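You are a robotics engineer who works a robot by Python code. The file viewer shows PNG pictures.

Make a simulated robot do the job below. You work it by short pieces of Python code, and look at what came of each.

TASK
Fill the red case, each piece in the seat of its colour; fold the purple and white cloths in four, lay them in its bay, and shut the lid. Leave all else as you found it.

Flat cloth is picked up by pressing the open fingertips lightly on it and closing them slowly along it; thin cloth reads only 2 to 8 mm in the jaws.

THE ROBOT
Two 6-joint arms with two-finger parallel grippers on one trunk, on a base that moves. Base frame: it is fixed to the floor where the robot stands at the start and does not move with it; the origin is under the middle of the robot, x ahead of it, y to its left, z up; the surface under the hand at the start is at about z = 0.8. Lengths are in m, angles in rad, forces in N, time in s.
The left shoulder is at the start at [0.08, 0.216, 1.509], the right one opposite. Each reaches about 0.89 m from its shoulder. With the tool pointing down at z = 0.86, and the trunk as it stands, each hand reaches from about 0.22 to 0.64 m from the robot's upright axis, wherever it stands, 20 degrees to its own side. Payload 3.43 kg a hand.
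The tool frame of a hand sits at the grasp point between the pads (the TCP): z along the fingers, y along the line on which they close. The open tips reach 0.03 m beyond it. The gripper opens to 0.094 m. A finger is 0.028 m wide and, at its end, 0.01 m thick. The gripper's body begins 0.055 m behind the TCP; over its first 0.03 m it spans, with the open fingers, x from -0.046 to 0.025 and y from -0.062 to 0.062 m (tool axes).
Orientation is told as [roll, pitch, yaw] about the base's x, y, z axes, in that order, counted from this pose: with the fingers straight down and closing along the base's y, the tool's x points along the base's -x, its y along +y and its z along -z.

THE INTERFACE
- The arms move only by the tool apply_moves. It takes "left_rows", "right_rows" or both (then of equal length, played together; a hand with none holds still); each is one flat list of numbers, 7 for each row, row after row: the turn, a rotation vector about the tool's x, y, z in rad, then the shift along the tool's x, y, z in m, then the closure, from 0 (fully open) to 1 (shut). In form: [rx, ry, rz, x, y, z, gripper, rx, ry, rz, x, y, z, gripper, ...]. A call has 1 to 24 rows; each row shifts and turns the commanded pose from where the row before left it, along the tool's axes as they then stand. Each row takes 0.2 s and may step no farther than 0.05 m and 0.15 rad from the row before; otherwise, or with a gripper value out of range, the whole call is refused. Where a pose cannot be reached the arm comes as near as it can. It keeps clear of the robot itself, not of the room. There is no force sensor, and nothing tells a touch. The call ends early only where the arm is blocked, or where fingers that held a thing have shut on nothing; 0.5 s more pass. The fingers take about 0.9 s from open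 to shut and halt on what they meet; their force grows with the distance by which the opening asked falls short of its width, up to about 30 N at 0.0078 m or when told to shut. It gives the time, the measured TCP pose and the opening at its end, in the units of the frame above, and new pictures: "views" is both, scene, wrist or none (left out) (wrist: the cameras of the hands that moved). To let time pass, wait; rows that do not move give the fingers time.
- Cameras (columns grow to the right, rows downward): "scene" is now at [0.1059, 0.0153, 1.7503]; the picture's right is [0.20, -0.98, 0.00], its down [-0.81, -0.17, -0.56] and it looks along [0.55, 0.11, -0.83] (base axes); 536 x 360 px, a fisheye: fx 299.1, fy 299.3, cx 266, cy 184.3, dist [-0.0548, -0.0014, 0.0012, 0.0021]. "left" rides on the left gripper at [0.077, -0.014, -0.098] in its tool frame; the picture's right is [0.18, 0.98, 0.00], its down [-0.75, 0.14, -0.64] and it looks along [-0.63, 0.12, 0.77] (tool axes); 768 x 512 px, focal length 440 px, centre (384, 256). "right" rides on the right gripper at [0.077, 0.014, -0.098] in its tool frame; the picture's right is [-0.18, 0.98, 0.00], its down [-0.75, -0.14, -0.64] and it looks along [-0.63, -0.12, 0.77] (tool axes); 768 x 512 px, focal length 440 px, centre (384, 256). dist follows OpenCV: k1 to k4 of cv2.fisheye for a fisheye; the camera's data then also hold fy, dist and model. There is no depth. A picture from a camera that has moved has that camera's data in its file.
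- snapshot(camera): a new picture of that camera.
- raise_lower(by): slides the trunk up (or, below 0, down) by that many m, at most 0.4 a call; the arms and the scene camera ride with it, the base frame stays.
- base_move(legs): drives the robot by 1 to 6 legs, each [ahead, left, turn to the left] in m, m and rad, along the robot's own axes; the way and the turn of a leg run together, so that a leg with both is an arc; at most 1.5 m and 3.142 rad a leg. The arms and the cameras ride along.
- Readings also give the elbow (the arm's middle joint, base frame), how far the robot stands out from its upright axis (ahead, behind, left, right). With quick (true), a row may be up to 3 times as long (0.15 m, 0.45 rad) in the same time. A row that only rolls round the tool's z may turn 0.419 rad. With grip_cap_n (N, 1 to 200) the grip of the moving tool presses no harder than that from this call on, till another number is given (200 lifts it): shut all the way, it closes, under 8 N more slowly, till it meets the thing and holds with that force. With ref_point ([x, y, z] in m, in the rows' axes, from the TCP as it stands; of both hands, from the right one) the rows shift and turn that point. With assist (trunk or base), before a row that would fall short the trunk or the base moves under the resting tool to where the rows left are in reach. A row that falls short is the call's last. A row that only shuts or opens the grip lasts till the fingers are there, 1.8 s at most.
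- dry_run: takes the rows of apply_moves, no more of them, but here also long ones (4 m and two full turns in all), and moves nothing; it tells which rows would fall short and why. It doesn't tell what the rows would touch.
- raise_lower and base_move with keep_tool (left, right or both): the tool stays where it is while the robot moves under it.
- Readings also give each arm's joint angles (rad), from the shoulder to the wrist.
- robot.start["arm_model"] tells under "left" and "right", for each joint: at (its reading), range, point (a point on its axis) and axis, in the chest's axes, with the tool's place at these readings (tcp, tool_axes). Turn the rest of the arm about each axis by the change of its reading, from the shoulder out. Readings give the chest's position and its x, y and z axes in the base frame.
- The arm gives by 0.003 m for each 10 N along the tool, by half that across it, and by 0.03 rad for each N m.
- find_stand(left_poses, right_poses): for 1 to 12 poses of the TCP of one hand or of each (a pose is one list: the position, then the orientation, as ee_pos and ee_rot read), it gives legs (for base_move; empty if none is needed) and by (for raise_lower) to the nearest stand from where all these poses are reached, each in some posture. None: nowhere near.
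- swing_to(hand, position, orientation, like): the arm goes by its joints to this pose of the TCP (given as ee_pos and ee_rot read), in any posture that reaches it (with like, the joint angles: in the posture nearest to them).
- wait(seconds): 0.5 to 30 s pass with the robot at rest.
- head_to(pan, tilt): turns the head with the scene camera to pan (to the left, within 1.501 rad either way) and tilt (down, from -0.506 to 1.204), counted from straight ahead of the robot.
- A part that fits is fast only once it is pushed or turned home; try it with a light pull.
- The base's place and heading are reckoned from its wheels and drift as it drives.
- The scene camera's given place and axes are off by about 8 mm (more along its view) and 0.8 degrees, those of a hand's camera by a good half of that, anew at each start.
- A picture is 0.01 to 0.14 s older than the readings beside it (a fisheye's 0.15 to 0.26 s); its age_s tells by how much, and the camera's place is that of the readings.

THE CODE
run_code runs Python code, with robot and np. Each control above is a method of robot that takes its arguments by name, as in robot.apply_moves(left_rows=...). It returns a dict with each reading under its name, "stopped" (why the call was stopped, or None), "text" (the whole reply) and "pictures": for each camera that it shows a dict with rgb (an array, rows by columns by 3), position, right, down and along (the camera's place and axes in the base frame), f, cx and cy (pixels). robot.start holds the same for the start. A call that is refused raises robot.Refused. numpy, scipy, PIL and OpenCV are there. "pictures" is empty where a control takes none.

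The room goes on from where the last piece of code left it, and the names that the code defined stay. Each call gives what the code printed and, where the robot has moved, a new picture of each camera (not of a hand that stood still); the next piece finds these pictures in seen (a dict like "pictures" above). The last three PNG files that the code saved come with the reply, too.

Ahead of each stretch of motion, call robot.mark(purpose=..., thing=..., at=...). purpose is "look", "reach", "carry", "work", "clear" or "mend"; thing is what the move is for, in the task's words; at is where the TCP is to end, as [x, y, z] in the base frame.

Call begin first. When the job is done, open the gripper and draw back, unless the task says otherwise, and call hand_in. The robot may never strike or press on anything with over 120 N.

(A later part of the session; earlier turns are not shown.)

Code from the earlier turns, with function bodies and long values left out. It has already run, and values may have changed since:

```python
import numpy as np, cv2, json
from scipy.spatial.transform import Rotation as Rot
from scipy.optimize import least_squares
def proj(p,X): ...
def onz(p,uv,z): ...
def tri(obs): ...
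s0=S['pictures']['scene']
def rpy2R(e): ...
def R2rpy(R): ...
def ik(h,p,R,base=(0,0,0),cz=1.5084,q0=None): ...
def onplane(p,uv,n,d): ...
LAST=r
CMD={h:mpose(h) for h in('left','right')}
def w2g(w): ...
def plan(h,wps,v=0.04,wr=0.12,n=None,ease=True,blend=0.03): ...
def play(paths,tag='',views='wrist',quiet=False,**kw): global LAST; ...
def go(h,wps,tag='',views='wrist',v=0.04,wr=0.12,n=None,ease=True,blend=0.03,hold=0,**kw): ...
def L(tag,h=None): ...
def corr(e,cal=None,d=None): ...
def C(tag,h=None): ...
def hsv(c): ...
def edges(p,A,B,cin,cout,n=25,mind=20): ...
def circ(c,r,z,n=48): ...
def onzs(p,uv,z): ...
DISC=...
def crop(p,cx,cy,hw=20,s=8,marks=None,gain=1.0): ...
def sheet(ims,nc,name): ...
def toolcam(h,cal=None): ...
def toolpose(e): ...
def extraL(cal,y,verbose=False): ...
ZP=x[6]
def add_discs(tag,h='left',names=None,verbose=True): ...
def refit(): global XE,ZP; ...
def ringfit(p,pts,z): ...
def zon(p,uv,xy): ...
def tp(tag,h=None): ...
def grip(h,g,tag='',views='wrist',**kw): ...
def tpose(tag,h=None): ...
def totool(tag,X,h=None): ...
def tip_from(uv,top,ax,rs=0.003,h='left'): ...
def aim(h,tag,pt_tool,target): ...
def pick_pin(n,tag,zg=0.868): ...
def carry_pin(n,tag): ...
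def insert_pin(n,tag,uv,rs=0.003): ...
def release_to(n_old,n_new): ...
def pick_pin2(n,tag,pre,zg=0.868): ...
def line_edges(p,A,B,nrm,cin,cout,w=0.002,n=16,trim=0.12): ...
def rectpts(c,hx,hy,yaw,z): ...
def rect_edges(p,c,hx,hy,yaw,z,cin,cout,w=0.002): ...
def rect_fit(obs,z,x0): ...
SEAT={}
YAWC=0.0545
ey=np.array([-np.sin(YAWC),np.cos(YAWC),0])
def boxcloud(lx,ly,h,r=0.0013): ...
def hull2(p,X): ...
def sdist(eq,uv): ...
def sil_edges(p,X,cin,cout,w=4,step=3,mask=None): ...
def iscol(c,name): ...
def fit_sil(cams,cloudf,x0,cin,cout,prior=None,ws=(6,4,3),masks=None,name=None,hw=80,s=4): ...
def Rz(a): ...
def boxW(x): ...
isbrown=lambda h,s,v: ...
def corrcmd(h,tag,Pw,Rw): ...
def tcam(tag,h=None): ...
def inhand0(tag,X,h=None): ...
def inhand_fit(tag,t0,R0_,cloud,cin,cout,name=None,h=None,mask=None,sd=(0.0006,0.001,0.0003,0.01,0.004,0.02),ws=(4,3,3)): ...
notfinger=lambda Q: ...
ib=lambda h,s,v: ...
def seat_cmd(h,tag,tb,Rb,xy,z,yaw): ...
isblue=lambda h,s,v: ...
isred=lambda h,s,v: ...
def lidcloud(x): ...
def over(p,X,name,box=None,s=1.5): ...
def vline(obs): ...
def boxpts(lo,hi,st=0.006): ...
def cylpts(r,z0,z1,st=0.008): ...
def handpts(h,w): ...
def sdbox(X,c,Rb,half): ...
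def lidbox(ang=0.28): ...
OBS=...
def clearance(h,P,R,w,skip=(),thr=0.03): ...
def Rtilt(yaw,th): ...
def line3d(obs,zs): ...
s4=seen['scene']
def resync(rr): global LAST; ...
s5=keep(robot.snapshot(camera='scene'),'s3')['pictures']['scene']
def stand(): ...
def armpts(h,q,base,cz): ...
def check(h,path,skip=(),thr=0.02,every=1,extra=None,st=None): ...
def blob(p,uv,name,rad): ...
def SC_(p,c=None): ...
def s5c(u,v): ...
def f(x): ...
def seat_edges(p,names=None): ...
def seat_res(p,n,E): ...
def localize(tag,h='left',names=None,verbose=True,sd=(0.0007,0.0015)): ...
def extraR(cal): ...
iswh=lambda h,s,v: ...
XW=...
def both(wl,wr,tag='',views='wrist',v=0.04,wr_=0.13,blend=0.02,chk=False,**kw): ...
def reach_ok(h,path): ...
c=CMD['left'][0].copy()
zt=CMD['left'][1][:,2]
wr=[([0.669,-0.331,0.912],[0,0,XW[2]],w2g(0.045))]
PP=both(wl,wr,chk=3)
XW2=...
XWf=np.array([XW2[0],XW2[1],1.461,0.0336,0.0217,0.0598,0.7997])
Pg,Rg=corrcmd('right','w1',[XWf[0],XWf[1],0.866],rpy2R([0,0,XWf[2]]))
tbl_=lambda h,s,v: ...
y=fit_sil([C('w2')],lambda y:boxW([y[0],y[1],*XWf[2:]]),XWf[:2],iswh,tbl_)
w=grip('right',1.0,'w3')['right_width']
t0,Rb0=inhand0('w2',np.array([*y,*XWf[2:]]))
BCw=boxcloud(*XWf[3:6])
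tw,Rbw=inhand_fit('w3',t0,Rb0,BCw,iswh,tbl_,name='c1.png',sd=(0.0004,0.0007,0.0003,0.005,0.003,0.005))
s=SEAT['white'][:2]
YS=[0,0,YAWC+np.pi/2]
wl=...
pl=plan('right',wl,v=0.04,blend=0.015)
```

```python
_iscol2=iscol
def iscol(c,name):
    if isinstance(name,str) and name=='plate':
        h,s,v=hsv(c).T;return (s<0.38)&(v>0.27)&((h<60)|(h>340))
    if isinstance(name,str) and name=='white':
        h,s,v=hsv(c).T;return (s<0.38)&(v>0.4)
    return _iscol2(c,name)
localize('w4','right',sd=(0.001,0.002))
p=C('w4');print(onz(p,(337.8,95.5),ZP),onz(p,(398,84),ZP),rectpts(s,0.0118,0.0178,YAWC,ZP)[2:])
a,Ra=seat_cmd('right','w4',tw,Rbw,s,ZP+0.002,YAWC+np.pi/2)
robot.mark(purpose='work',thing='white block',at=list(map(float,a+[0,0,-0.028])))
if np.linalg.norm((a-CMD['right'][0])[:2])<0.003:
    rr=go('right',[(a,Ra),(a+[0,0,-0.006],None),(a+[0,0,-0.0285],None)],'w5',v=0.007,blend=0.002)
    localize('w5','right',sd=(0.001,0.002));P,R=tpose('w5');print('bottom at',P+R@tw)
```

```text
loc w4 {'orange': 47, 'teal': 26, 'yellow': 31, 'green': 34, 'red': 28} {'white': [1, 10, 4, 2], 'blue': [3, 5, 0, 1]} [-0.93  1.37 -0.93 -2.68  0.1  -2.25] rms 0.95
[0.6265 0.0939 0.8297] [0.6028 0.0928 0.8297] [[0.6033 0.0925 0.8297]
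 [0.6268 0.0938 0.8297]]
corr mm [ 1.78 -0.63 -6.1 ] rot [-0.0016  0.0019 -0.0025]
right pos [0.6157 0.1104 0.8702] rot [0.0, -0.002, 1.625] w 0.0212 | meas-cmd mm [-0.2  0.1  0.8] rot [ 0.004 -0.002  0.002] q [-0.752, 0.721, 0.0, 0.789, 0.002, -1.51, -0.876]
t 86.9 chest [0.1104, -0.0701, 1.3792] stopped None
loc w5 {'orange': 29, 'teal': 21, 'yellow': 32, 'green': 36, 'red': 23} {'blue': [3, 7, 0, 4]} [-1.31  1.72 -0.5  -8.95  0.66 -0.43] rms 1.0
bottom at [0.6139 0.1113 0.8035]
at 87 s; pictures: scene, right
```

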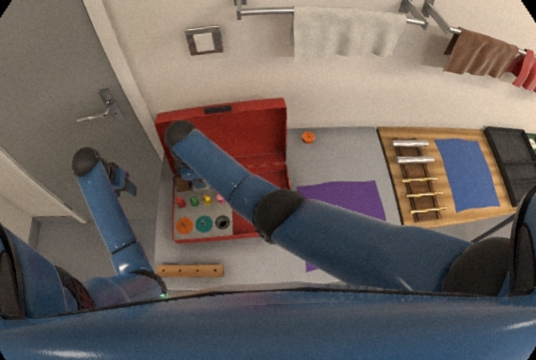

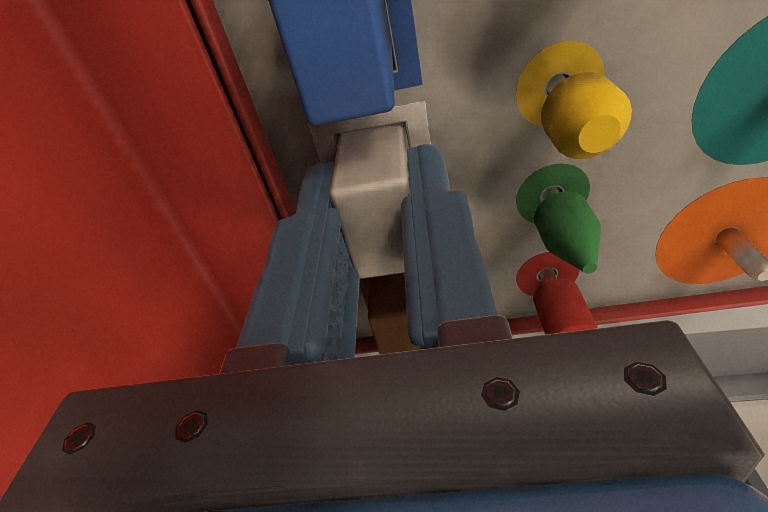

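```python
def cylcloud(r,h,e=0.0005,n=72):
    return np.vstack([circ((0,0),r-e,0,n),circ((0,0),r,e,n),circ((0,0),r,h-e,n),circ((0,0),r-e,h,n)])
isor=lambda h,s,v:(h>10)&(h<35)&(s>0.55)
XO=fit_sil([C('r2','right'),C('w3')],lambda y:cylcloud(y[2],y[3])+[y[0],y[1],0.7997],[0.7775,-0.2345,0.02,0.017],isor,lambda h,s,v:(s<0.45)&((h<70)|(h>300)),name='c1.png',hw=40,s=8,ws=(6,4,3))
print('orange post top',tri([(C('rc'),(186,164)),(C('gc'),(166,48)),(C('rd'),(148,214)),(C('a1'),(387.3,165.3))]))
print('teal post top',tri([(C('rc'),(206,279)),(C('gc'),(195,206)),(C('yd'),(133,149)),(C('a1'),(292.3,155.3))]))
sheet([crop(C('rd'),163,195,40,8),crop(C('yd'),150,130,40,8)],2,'c2.png')
p=C('yd');print('post dia',[ (np.array([*DISC['teal'][:2],z])-p['position'])@p['along']/439.7 for z in(0.83,0.856)])
print('wall', [onplane(C('w1','right'),uv,[0,0,1],0.7997) for uv in((2,62),(200,297))])
```

```text
fit [ 0.7783 -0.2341  0.0205  0.0163] +- [0.0002 0.0002 0.0001 0.0003] [(44, 0.44), (28, 0.27)]
orange post top (array([0.4829, 0.1558, 0.8523]), array([0.0002, 0.0001, 0.0002, 0.0005]))
teal post top (array([0.4861, 0.0979, 0.8523]), array([0.0003, 0.0003, 0.0001, 0.0001]))
post dia [np.float64(0.00031417431600164127), np.float64(0.00026904358182816253)]
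wall [array([ 0.8269, -0.3996,  0.7997]), array([ 0.826 , -0.2402,  0.7997])]
at 87 s; pictures: c1.png, c2.png
```

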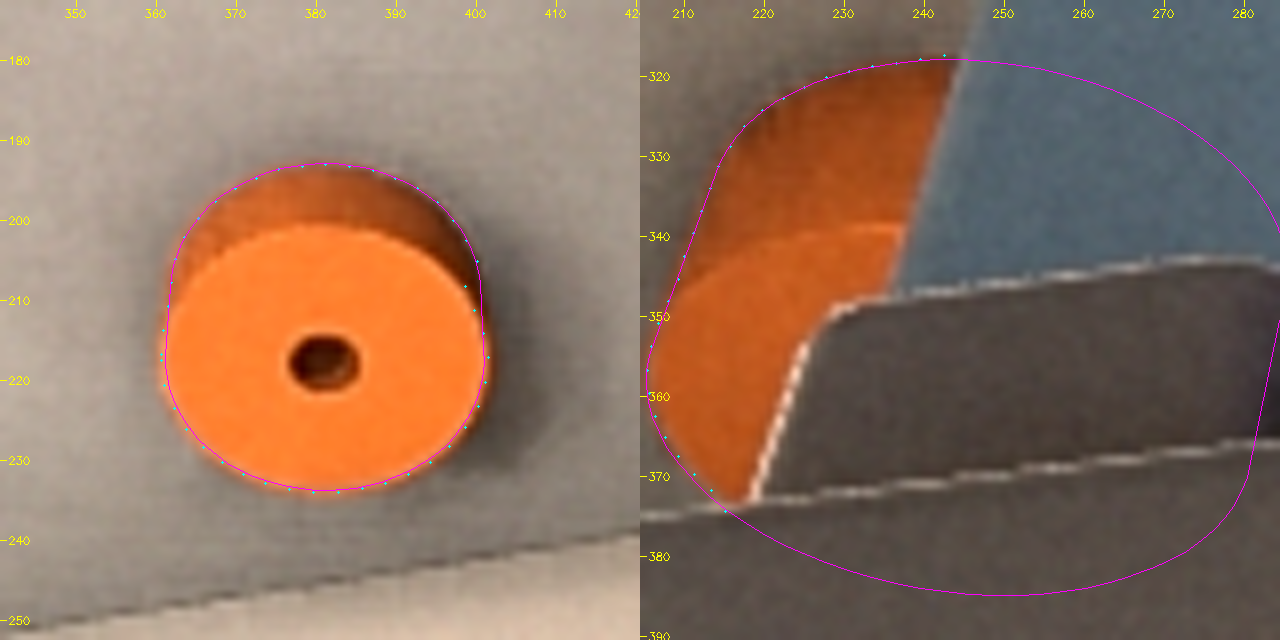

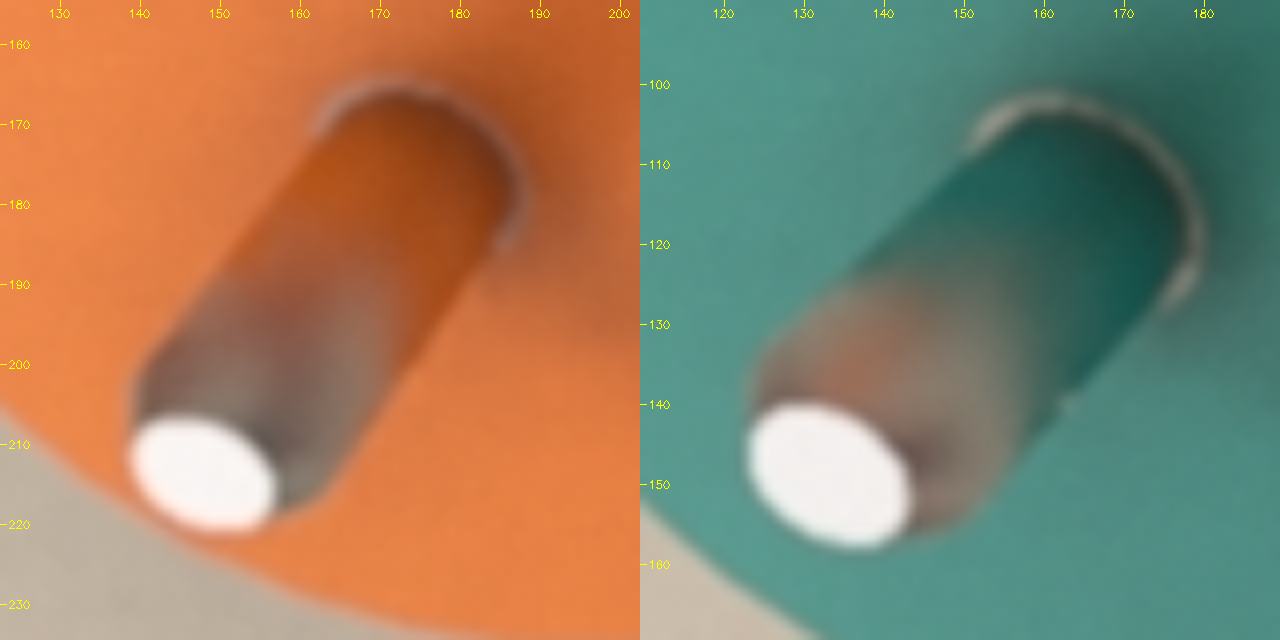

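```python
OBS['wall']=(np.array([0.926,0,1]),np.eye(3),np.array([0.1,2,1]))
OBS['rail']=(np.array([0.75,-0.27,1.25]),np.eye(3),np.array([0.025,0.22,0.075]))
RO=Rtilt(0,np.radians(14));PO=np.array([XO[0],XO[1],0.811])-0.025*RO[:,2]
c=CMD['right'][0].copy()
robot.mark(purpose='clear',thing='white block',at=[float(c[0]),float(c[1]),0.915])
grip('right',w2g(0.034),views='none',quiet=True)
wl=[(c+[-0.001,0,0.042],None),([0.605,0.03,0.92],None),([0.605,-0.12,0.912],Rtilt(0.9,0.1),w2g(0.05)),([0.65,-0.225,0.90],Rtilt(0.25,0.2),w2g(0.062)),(PO+[-0.012,0,0.04],RO)]
pl=plan('right',wl,v=0.04,wr=0.135,blend=0.015);check('right',pl+[(PO,RO,w2g(0.062))],every=2,skip=('table',))
if reach_ok('right',pl)<0.001:
    robot.mark(purpose='reach',thing='orange wheel',at=list(map(float,PO)))
    play({'right':pl},'o1')
    notor=lambda h,s,v:(s<0.45)&((h<70)|(h>300))
    XO=fit_sil([C('o1'),C('w3'),C('r2','right')],lambda y:cylcloud(y[2],y[3])+[y[0],y[1],0.7997],XO,isor,notor,name='c1.png',hw=70,s=4,ws=(6,4,3))
    XO1=fit_sil([C('o1')],lambda y:cylcloud(*XO[2:])+[y[0],y[1],0.7997],XO[:2],isor,notor)
```

```text
0 [0.615 0.11  0.891]  [-0.75  0.7   0.88  0.   -1.59 -0.87] {'finger/lid': 14, 'body/lid': 19}
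2 [0.608 0.054 0.917]  [-0.68  0.55  1.24 -0.   -1.79 -0.94] {}
4 [ 0.605 -0.007  0.918]  [-0.58  0.42  1.46  0.01 -1.86 -0.85] {}
6 [ 0.605 -0.061  0.915]  [-0.48  0.32  1.6   0.03 -1.86 -0.69] {}
8 [ 0.605 -0.115  0.912]  [-0.36  0.24  1.7   0.05 -1.86 -0.54] {}
10 [ 0.621 -0.158  0.908]  [-0.26  0.21  1.72  0.05 -1.8  -0.38] {}
12 [ 0.639 -0.2    0.903]  [-0.17  0.2   1.71  0.04 -1.74 -0.22] {}
14 [ 0.681 -0.228  0.893]  [-0.11  0.28  1.57  0.01 -1.64 -0.07] {}
16 [ 0.747 -0.233  0.878]  [-0.1   0.45  1.26 -0.02 -1.47  0.07] {}
18 [ 0.772 -0.234  0.835]  [-0.09  0.54  0.97 -0.02 -1.27  0.1 ] {}
right pos [ 0.7591 -0.2343  0.8761] rot [-0.002, -0.243, -0.002] w 0.0612 | meas-cmd mm [-1.2 -0.2  0.8] rot [-0.002  0.001 -0.002] q [-0.103, 0.489, 0.0, 1.194, -0.026, -1.442, 0.101]
t 92.4 chest [0.1108, -0.0701, 1.3792] stopped None
fit [ 0.7782 -0.2343  0.0206  0.0164] +- [0.0001 0.     0.     0.0001] [(110, 0.31), (28, 0.45), (44, 0.42)]
fit [ 0.7782 -0.2343] +- [0. 0.] [(109, 0.29)]
at 92 s; pictures: scene, right, c1.png
```

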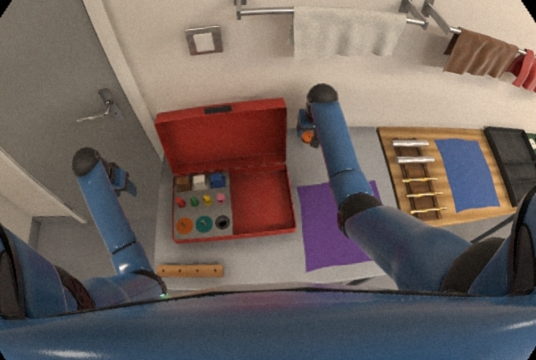

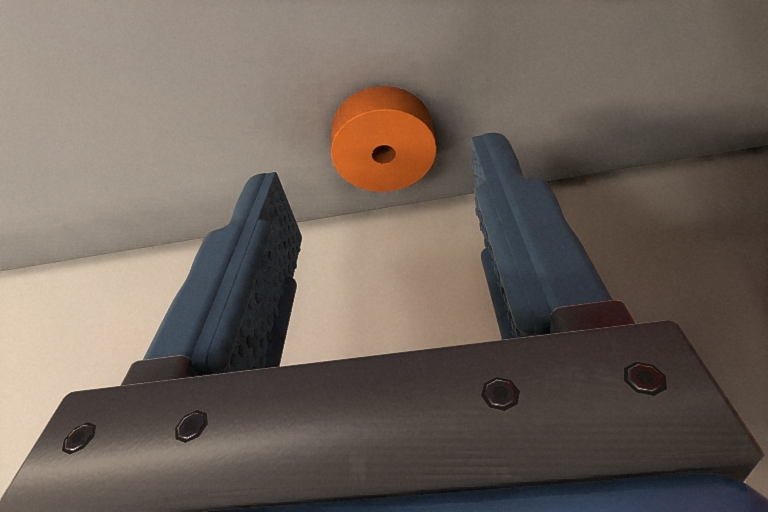

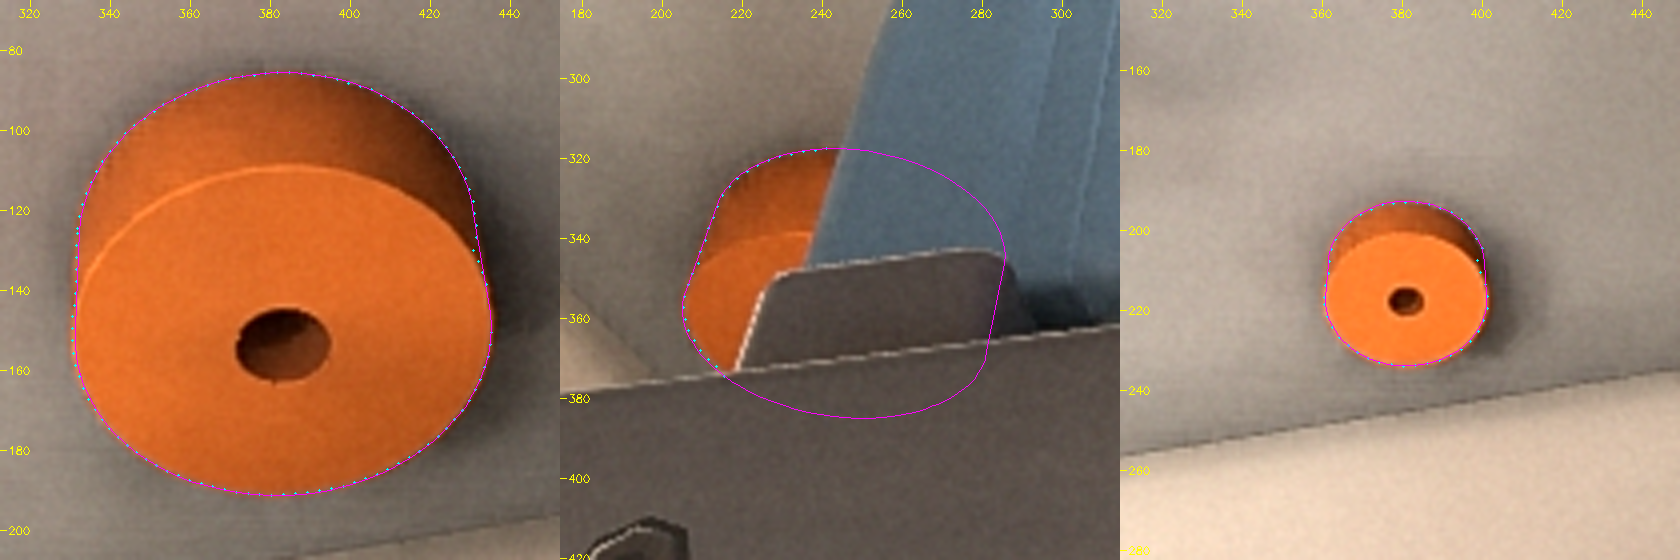

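```python
PO=np.array([XO1[0],XO1[1],0.811])-0.025*RO[:,2]
Pg,Rg=corrcmd('right','o1',PO,RO)
go('right',[(Pg+[0,0,0.015],Rg,w2g(0.058)),(Pg,Rg)],'o2',v=0.018,blend=0.008)
y=fit_sil([C('o2')],lambda y:cylcloud(*XO[2:])+[y[0],y[1],0.7997],XO1,isor,notor)
w=grip('right',1.0,'o3')['right_width']
WC=cylcloud(*XO[2:]);t0,Rb0=inhand0('o2',[y[0],y[1],0,0,0,0,0.7997])
to,Rbo=inhand_fit('o3',t0,Rb0,WC,isor,notor,name='c1.png',sd=(0.0005,0.001,0.0003,0.005,0.005,0.001));print(t0,to)
POST={'orange':np.array([0.4830,0.1559]),'teal':np.array([0.4862,0.0980])}
Rw=Rz(1.55)@Rbo.T;Ph=np.array([*POST['orange'],0.8523+0.005])-Rw@to;print(R2rpy(Rw),Ph)
wl=[(Pg+[-0.004,0,0.02],None),([0.66,-0.235,0.89],None),([0.56,-0.17,0.915],Rtilt(0.5,0.24)),([0.49,0.0,0.925],Rtilt(1.3,0.24)),(Ph+[0,-0.01,0.025],Rw),(Ph,Rw)]
pl=plan('right',wl,v=0.04,wr=0.135,blend=0.015);check('right',pl,every=2,skip=('table',),extra=WC[::5]@Rbo.T+to)
if 0.036<w<0.044 and reach_ok('right',pl)<0.001:
    robot.mark(purpose='carry',thing='orange wheel',at=list(map(float,Ph+[0,0,-0.027])))
    play({'right':pl},'o4');localize('o4','right',names=['orange','teal','black'],sd=(0.001,0.002))
```

```text
right pos [ 0.7724 -0.2338  0.8357] rot [-0.002, -0.243, 0.0] w 0.058 | meas-cmd mm [-1.1 -0.1  1.4] rot [-0.003  0.003 -0.002] q [-0.101, 0.55, 0.0, 0.965, -0.026, -1.272, 0.103]
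t 93.5 chest [0.1106, -0.0701, 1.3792] stopped None
fit [ 0.7782 -0.2344] +- [0. 0.] [(126, 0.38)]
right pos [ 0.7727 -0.2337  0.8354] rot [-0.002, -0.243, 0.0] w 0.0392 | meas-cmd mm [-0.8 -0.   1.1] rot [-0.003  0.003 -0.002] q [-0.101, 0.552, 0.0, 0.962, -0.026, -1.272, 0.103]
t 94.5 chest [0.1105, -0.0701, 1.3792] stopped None
fit [-0.001   0.      0.002  -0.0025 -0.0103  0.    ] +- [0.0002 0.0001 0.0003 0.0047 0.0079 0.001 ] [(100, 0.36)]
[ 0.0029 -0.0002  0.0365] [ 0.0018 -0.0002  0.0385]
[-0.004  -0.2328  1.5505] [0.4825 0.1488 0.8952]
0 [ 0.766 -0.234  0.852]  [-0.09  0.51  1.08 -0.02 -1.35  0.1 ] {}
2 [ 0.695 -0.235  0.879]  [-0.11  0.29  1.51 -0.03 -1.55  0.11] {}
4 [ 0.632 -0.217  0.897]  [-0.15  0.13  1.78 -0.   -1.67  0.01] {}
6 [ 0.579 -0.183  0.91 ]  [-0.24  0.03  1.95  0.04 -1.74 -0.15] {}
8 [ 0.545 -0.135  0.917]  [-0.36 -0.01  2.01  0.07 -1.77 -0.28] {}
10 [ 0.523 -0.079  0.92 ]  [-0.5   0.02  2.    0.1  -1.79 -0.39] {}
12 [ 0.5   -0.023  0.924]  [-0.64  0.06  1.95  0.13 -1.81 -0.51] {}
14 [0.488 0.045 0.923]  [-0.78  0.17  1.81  0.14 -1.79 -0.56] {}
16 [0.483 0.123 0.921]  [-0.89  0.33  1.59  0.13 -1.72 -0.59] {}
18 [0.482 0.149 0.895]  [-0.92  0.37  1.44  0.13 -1.62 -0.6 ] {'load/case': 19}
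right pos [0.4825 0.1493 0.8965] rot [-0.002, -0.234, 1.543] w 0.0392 | meas-cmd mm [0.  0.5 1.3] rot [ 0.001  0.002 -0.007] q [-0.93, 0.375, 0.0, 1.438, 0.133, -1.62, -0.595]
t 98.7 chest [0.1106, -0.0701, 1.3792] stopped None
loc o4 {'orange': 33} {'brown': [6, 13, 7, 0], 'white': [5, 9, 0, 0]} [-0.96  1.29 -0.51 -4.37  0.18 -3.5 ] rms 0.84
at 99 s; pictures: scene, right, c1.png
```

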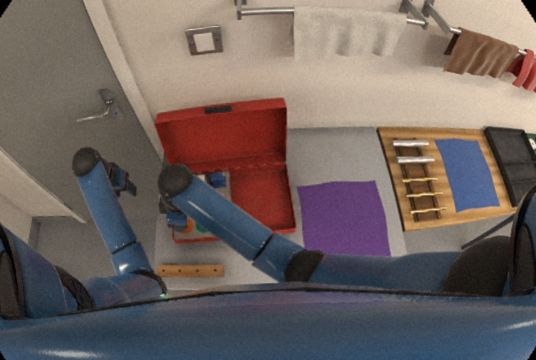

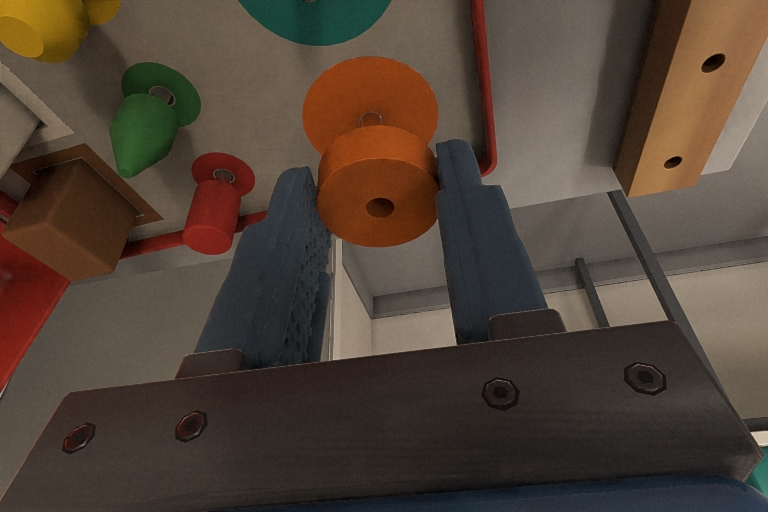

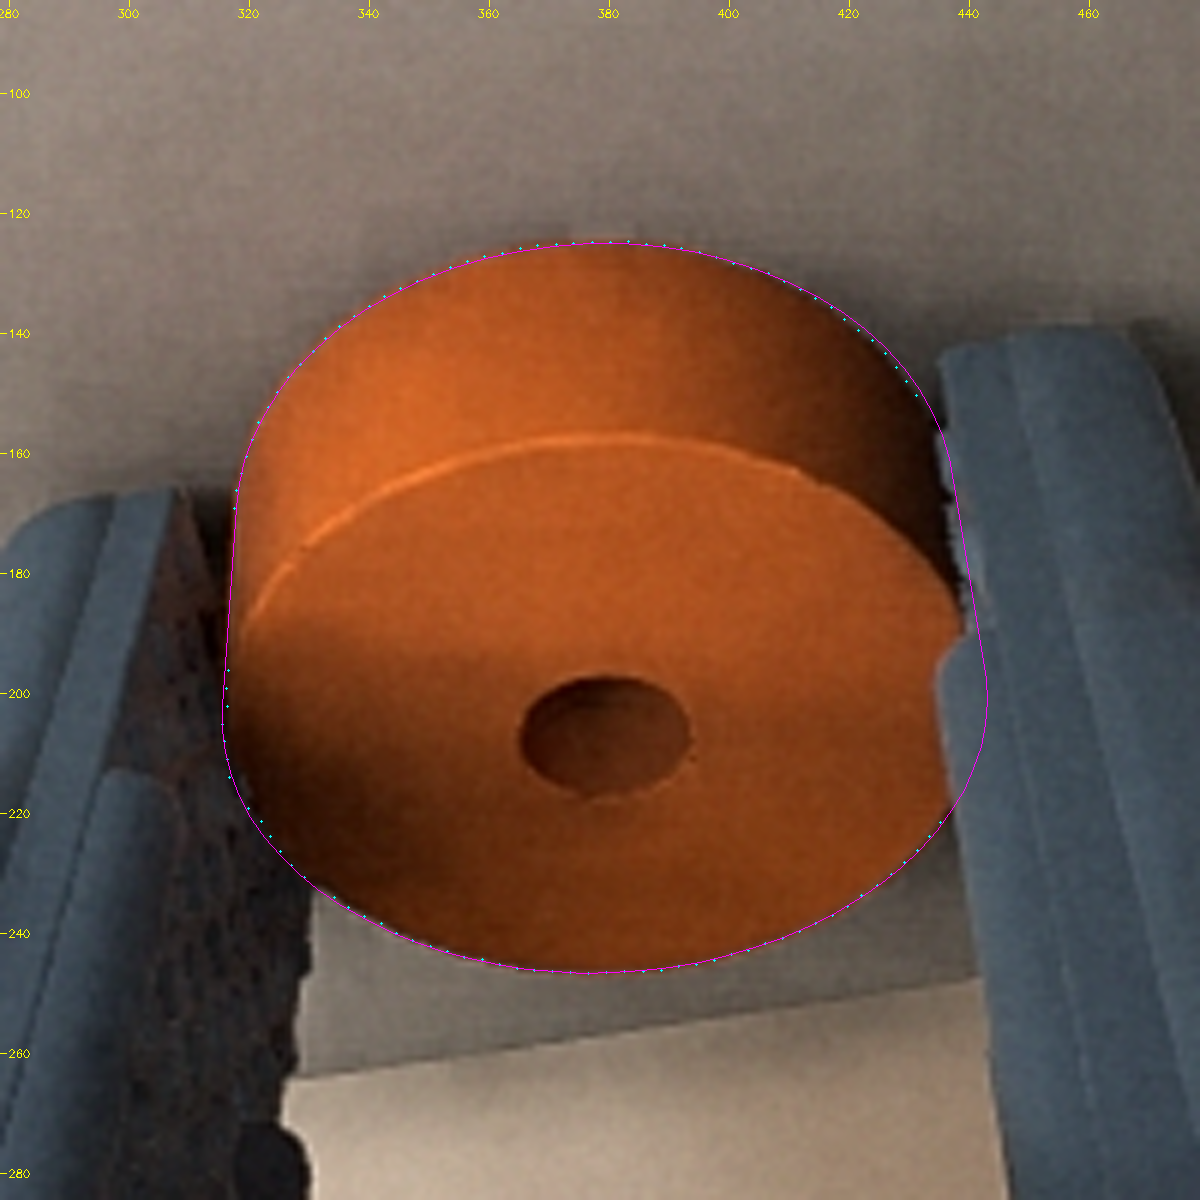

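```python
PINCL={'pink':(0.0115,0.836,0.855),'yellow':(0.011,0.837,0.862),'green':(0.0098,0.838,0.869),'red':(0.0098,0.838,0.864)}
def occluders():
    O=[cylcloud(r,z1-z0,n=24)+[*DISC[n][:2],z0] for n,(r,z0,z1) in PINCL.items()]
    O+=[boxcloud(0.024,0.036,0.036)[::3]@Rz(YAWC).T+[*SEAT[n][:2],0.83] for n in SEAT]
    return O
def visible(p,uv,O,m=4):
    k=np.ones(len(uv),bool)
    for X in O:
        if ((X-p['position'])@p['along']).min()<0.02: continue
        k&=sdist(hull2(p,X)[1],uv)>m
    return k
def localize(tag,h='left',names=None,verbose=True,sd=(0.0008,0.002),extraO=(),name=None):
    e=L(tag,h);e.pop('d',None)
    for it,w in enumerate((0.003,0.0022,0.0018)):
        p=C(tag,h);O=occluders()+[X@tpose(tag,h)[1].T+tpose(tag,h)[0] for X in extraO];D={}
        for n in names or DISC:
            c=DISC[n];X=circ(c,c[2],ZP,72)
            if ((X-p['position'])@p['along']).min()<0.03: continue
            uv,_=edges(p,proj(p,circ(c,c[2]-w,ZP,72)),proj(p,circ(c,c[2]+w,ZP,72)),n,'plate')
            if len(uv): uv=uv[visible(p,uv,O)]
            if len(uv)>=8: D[n]=uv
        SE={n:[u[visible(p,u,O)] if len(u) else u for u in E] for n,E in seat_edges(p).items()}
        SE={n:E for n,E in SE.items() if sum(len(u) for u in E)>3}
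        def f(d):
            p=corr(e,None,d);res=[d[:3]/sd[0],d[3:]/sd[1]]
            for n,uv in D.items():
                Q=onzs(p,uv,ZP);dep=(Q-p['position'])@p['along'];res.append((np.linalg.norm(Q[:,:2]-DISC[n][:2],axis=1)-DISC[n][2])/dep*p['f']/0.9)
            for n,E in SE.items(): res.append(seat_res(p,n,E)/1.0)
            return np.concatenate(res)
        s=least_squares(f,np.zeros(6),x_scale=0.001,loss='soft_l1',f_scale=1);e['d']=s.x
    if verbose: print('loc',tag,{n:len(v) for n,v in D.items()},{n:[len(u) for u in E] for n,E in SE.items()},np.round(s.x*1000,2),'rms',round(float(np.sqrt((s.fun**2).mean())),2))
localize('o4','right',extraO=[WC@Rb0.T+t0]);localize('w4','right');localize('w5','right')
WC=cylcloud(0.0203,0.0162)
t3,R3=inhand0('o3',[y[0],y[1],0,0,0,0,0.7997]);print(t3)
to,Rbo=inhand_fit('o3',t3,R3,WC,isor,notor,sd=(0.0005,0.001,0.0001,0.004,0.004,0.001));print(to)
to4,Rbo4=inhand_fit('o4',to,Rbo,WC,isor,notor,sd=(0.0005,0.001,0.0001,0.004,0.01,0.001));print(to4)
p=C('o4');tc=toolcam('right');P,R=tpose('o4');print('bottom',P+R@to,'axis',R@Rbo[:,2])
mk=np.vstack([proj(tc,circ((0,0),0.0203,0.0162,36)@Rbo.T+to),proj(tc,circ((0,0),0.0046,0.0162,16)@Rbo.T+to),proj(p,circ(DISC['orange'],DISC['orange'][2],ZP,36)),proj(p,circ(POST['orange'],0.004,ZP,16))])
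sheet([crop(p,375,150,105,6,gain=1.4,marks=mk)],1,'c1.png')
```

```text
loc o4 {'orange': 48, 'teal': 24, 'yellow': 8, 'green': 37, 'red': 46} {'brown': [4, 4, 6, 0], 'white': [4, 9, 0, 0]} [-0.86  0.83 -0.11 -1.89  2.04 -1.53] rms 0.54
loc w4 {'orange': 69, 'teal': 39, 'yellow': 40, 'green': 46, 'red': 23} {'white': [0, 10, 2, 0], 'blue': [2, 5, 0, 0]} [-1.14  1.43 -0.46 -3.96 -2.95 -2.01] rms 0.44
loc w5 {'orange': 44, 'teal': 32, 'yellow': 41, 'green': 37, 'red': 25} {'blue': [2, 7, 0, 0]} [-1.39  1.66 -0.41 -7.69 -0.37 -0.7 ] rms 0.57
[ 0.003  -0.0002  0.0362]
fit [ 0.0002  0.0003  0.0001 -0.0014 -0.0051  0.    ] +- [0.0001 0.0001 0.0001 0.0038 0.0042 0.001 ] [(101, 0.38)]
[0.0031 0.0001 0.0363]
fit [-0.0002 -0.0001  0.0001 -0.0018  0.0012  0.    ] +- [0.0001 0.0001 0.0002 0.0044 0.0088 0.001 ] [(59, 0.4)]
[ 0.003  -0.      0.0364]
bottom [0.4812 0.1551 0.8607] axis [0.0031 0.0043 1.    ]
at 99 s; pictures: c1.png
```

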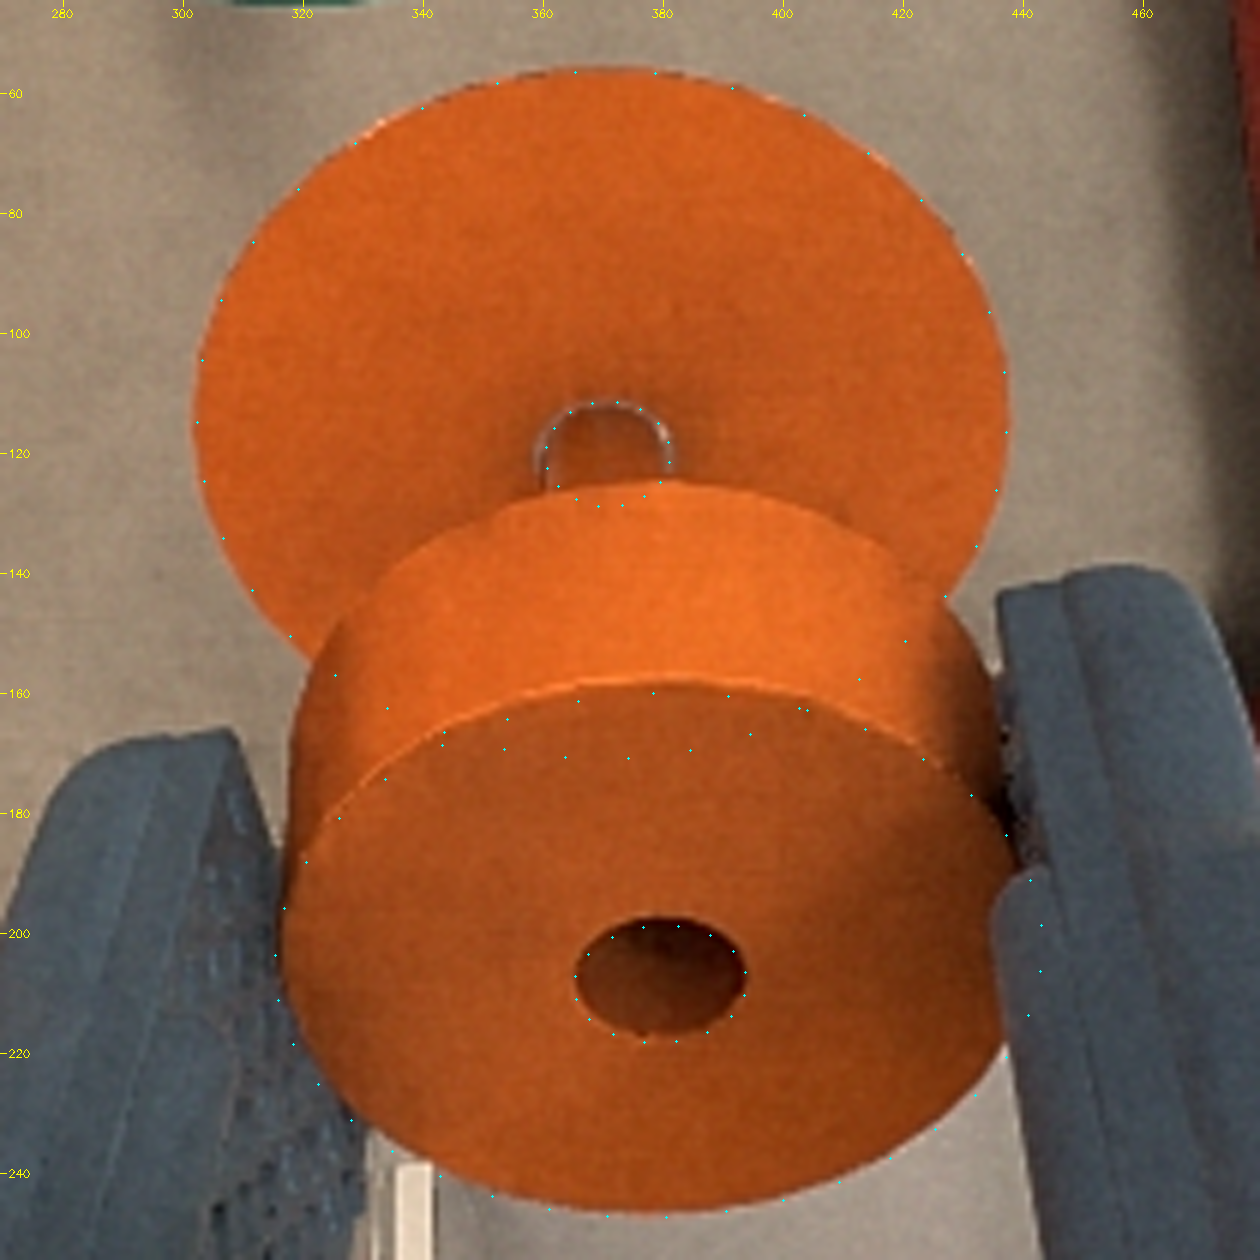

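```python
def wheel_cmd(h,tag,t,Rb,xy,z):
    P,R=tpose(tag,h);ax=R@Rb[:,2];rv=np.cross(ax,[0,0,1.]);Rw=Rot.from_rotvec(rv).as_matrix()@R
    a,Ra=corrcmd(h,tag,np.array([*xy,z])-Rw@t,Rw);print('corr mm',np.round((a-CMD[h][0])*1000,2),rv);return a,Ra
a,Ra=wheel_cmd('right','o4',to+[0.0002,0,0],Rbo,POST['orange'],0.855)
robot.mark(purpose='work',thing='orange wheel',at=list(map(float,a+[0,0,-0.026])))
rr=go('right',[(a,Ra),(a+[0,0,-0.007],None),(a+[0,0,-0.0268],None)],'o5',v=0.006,blend=0.002)
localize('o5','right',extraO=[WC@Rbo.T+to]);P,R=tpose('o5');print('bottom at',P+R@to)
```

```text
corr mm [ 1.71  0.87 -5.69] [ 0.0043 -0.0031  0.    ]
right pos [0.4842 0.15   0.8654] rot [-0.003, -0.236, 1.55] w 0.0392 | meas-cmd mm [0.  0.3 2.7] rot [-0.001  0.004 -0.   ] q [-0.927, 0.374, 0.0, 1.344, 0.134, -1.522, -0.62]
t 100.2 chest [0.1104, -0.0702, 1.3792] stopped None
loc o5 {'orange': 26, 'teal': 36, 'yellow': 19, 'green': 37, 'red': 30} {'brown': [5, 0, 6, 0], 'white': [4, 2, 0, 0]} [-1.01  0.88  0.28 -1.19  4.94  0.26] rms 0.71
bottom at [0.4827 0.1558 0.83  ]
at 100 s; pictures: scene, right
```

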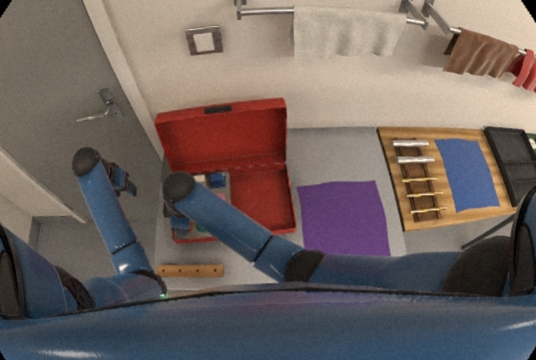

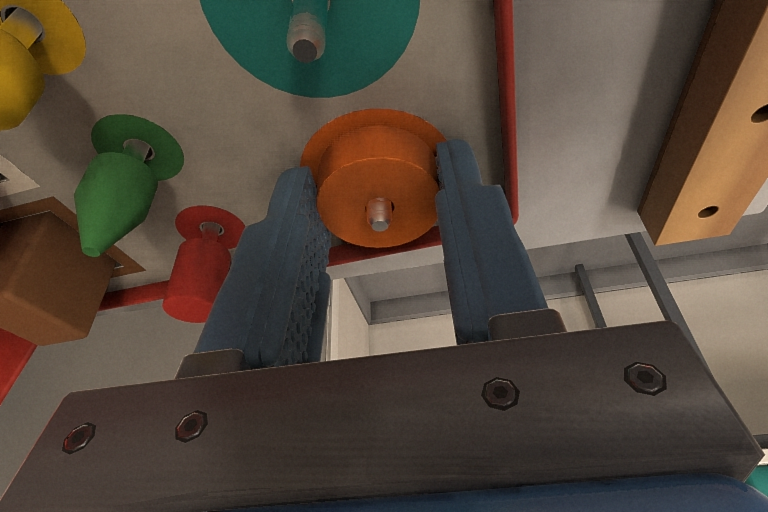

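```python
p5c=SC_(s5)
print('lid top corners from scene',[onplane(p5c,s5c(*uv),ey,d) for uv,d in(((77,268),0.1645),((92,217),0.1645),((731,190),-0.1805),((718,142),-0.1805))])
def lidpts(y):
    return lidcloud([y[0],y[1],y[2],y[3],y[4],y[5],y[3]-y[6]])
cams=[C('s1','right'),C('s2','right'),C('s1','left'),C('n4'),C('b1','left'),C('u1'),C('w1','left'),p5c,SC_(s4),SC_(s0)]
y0=np.array([0.657,0.839,0.28,0.1645,0.045,0.205,-0.1805])
yl=fit_sil(cams,lidpts,y0,isred,lambda h,s,v:(s<0.4)&((h<70)|(h>300))&(v>0.2),prior=lambda y:(y-y0)/np.array([0.002,0.002,0.03,0.002,0.003,0.01,0.004]),ws=(5,4,3))
sheet([over(C('s1','right'),lidpts(yl),None,s=1.1),over(C('s1','left'),lidpts(yl),None,s=1.1)],2,'c1.png')
over(p5c,lidpts(yl),'c2.png',box=(145,85,305,250),s=7)
```

```text
lid top corners from scene [array([0.6982, 0.2028, 1.033 ]), array([0.7443, 0.2054, 1.0219]), array([ 0.6946, -0.1429,  1.0582]), array([ 0.7365, -0.1406,  1.0497])]
fit [ 0.6511  0.8416  0.2061  0.1651  0.0527  0.2115 -0.1846] +- [0.0002 0.0001 0.0011 0.     0.0002 0.0003 0.0001] [(77, 0.79), (94, 0.4), (52, 0.59), (95, 0.32), (34, 0.5), (27, 0.45), (49, 0.57), (95, 0.63), (85, 0.49), (85, 0.51)]
at 100 s; pictures: c1.png, c2.png
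```

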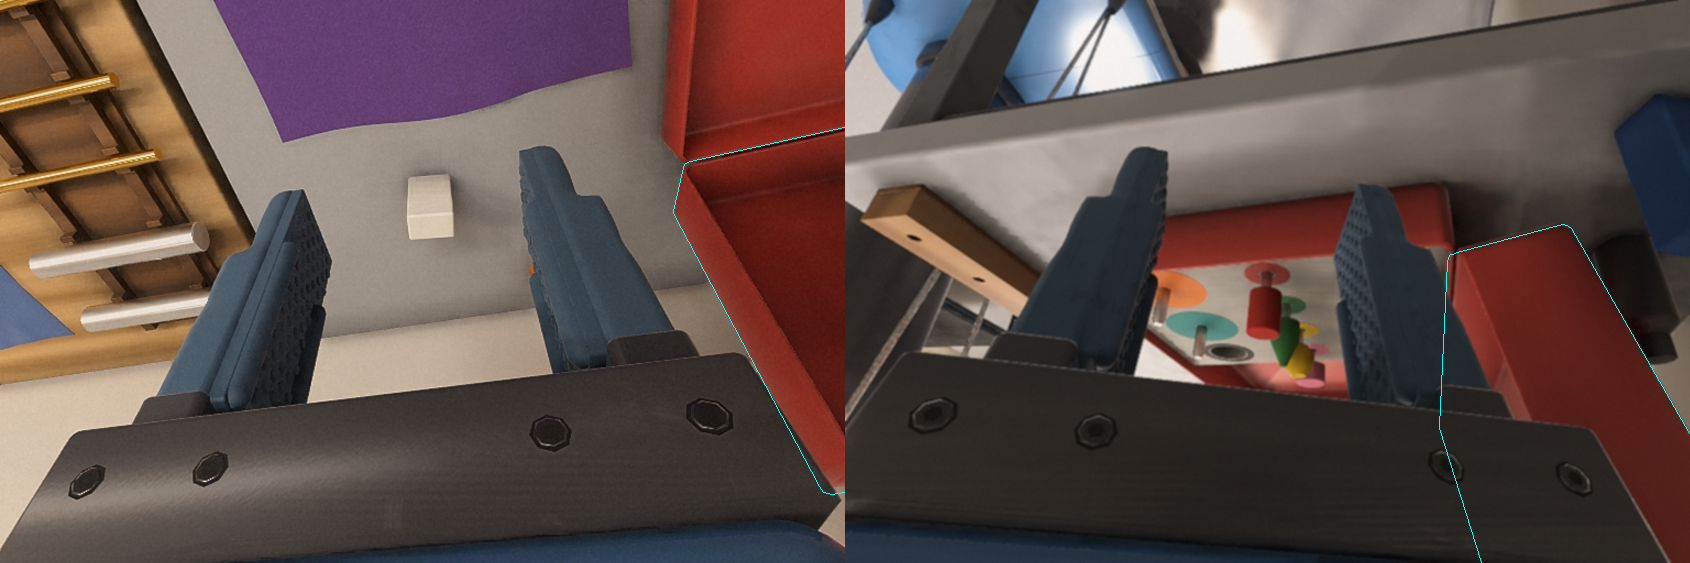

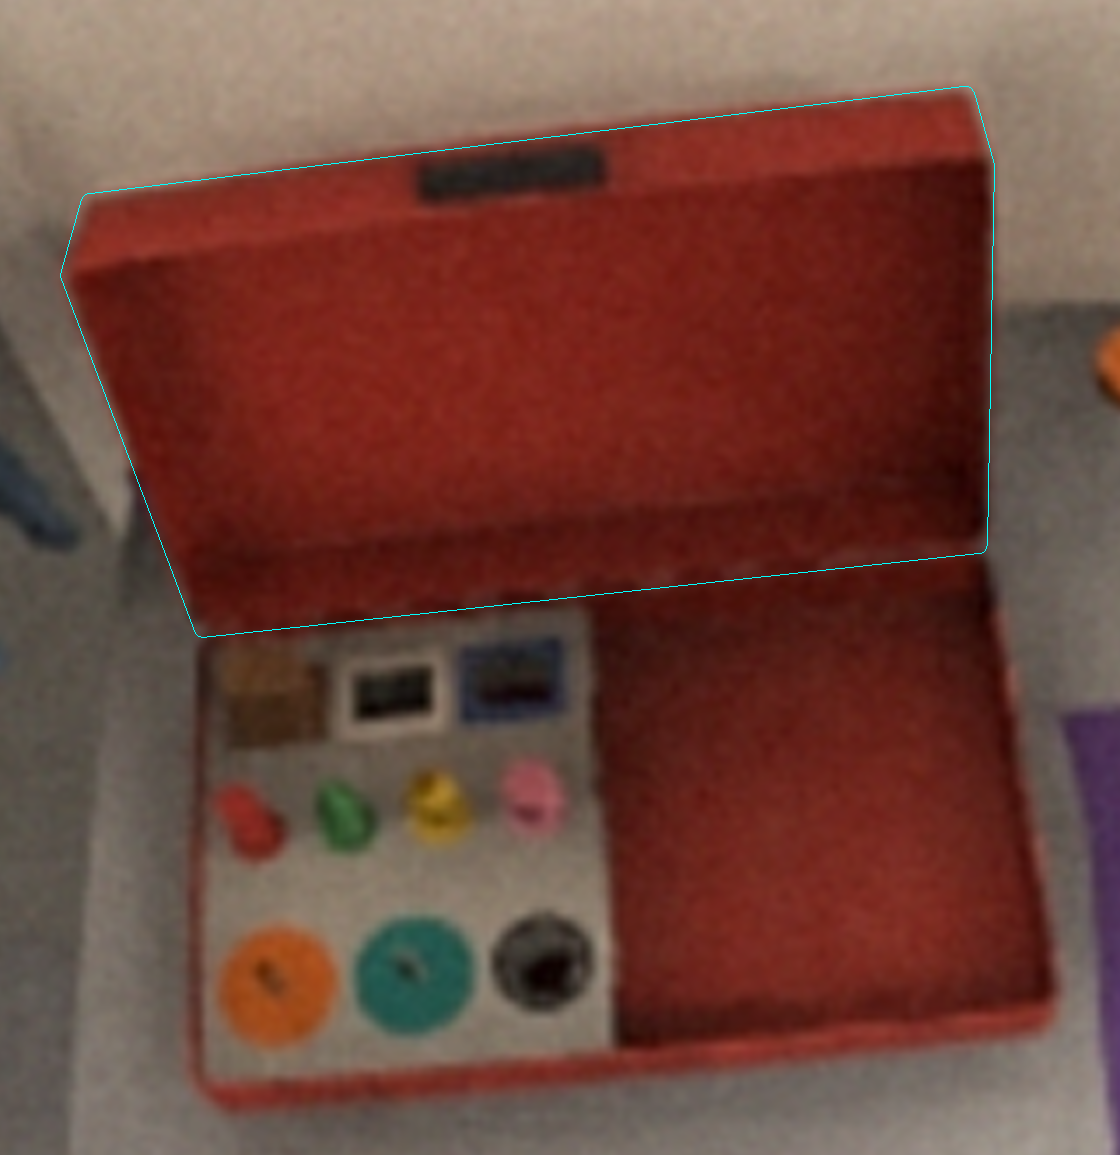

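```python
def cf(X): return Rz(YAWC).T@np.array(X)
for t,h,d,pts in(('s1','left',0.165,[(556,229),(610,378),(656,206),(767,398),(548,168),(553,225)]),('s1','right',-0.1846,[(622,151),(748,321),(613,193),(740,430)]),('s2','right',-0.1846,[(651,60),(767,195),(639,114),(767,303)])):
    print(t,h,[tuple(np.round(cf(onplane(C(t,h),uv,ey,d))[[0,2]],4)) for uv in pts])
sheet([crop(C('s1','left'),610,260,110,4,gain=1.6),crop(C('s2','right'),670,130,110,4,gain=1.3)],2,'c1.png')
```

```text
s1 left [(np.float64(0.6561), np.float64(0.8426)), (np.float64(0.6687), np.float64(0.9143)), (np.float64(0.7006), np.float64(0.8349)), (np.float64(0.7192), np.float64(0.9214)), (np.float64(0.6562), np.float64(0.8049)), (np.float64(0.655), np.float64(0.8402))]
s1 right [(np.float64(0.6538), np.float64(0.8463)), (np.float64(0.6683), np.float64(1.006)), (np.float64(0.6983), np.float64(0.8381)), (np.float64(0.7381), np.float64(1.0292))]
s2 right [(np.float64(0.6568), np.float64(0.8447)), (np.float64(0.682), np.float64(0.9746)), (np.float64(0.6988), np.float64(0.8377)), (np.float64(0.7346), np.float64(0.9987))]
at 100 s; pictures: c1.png
```

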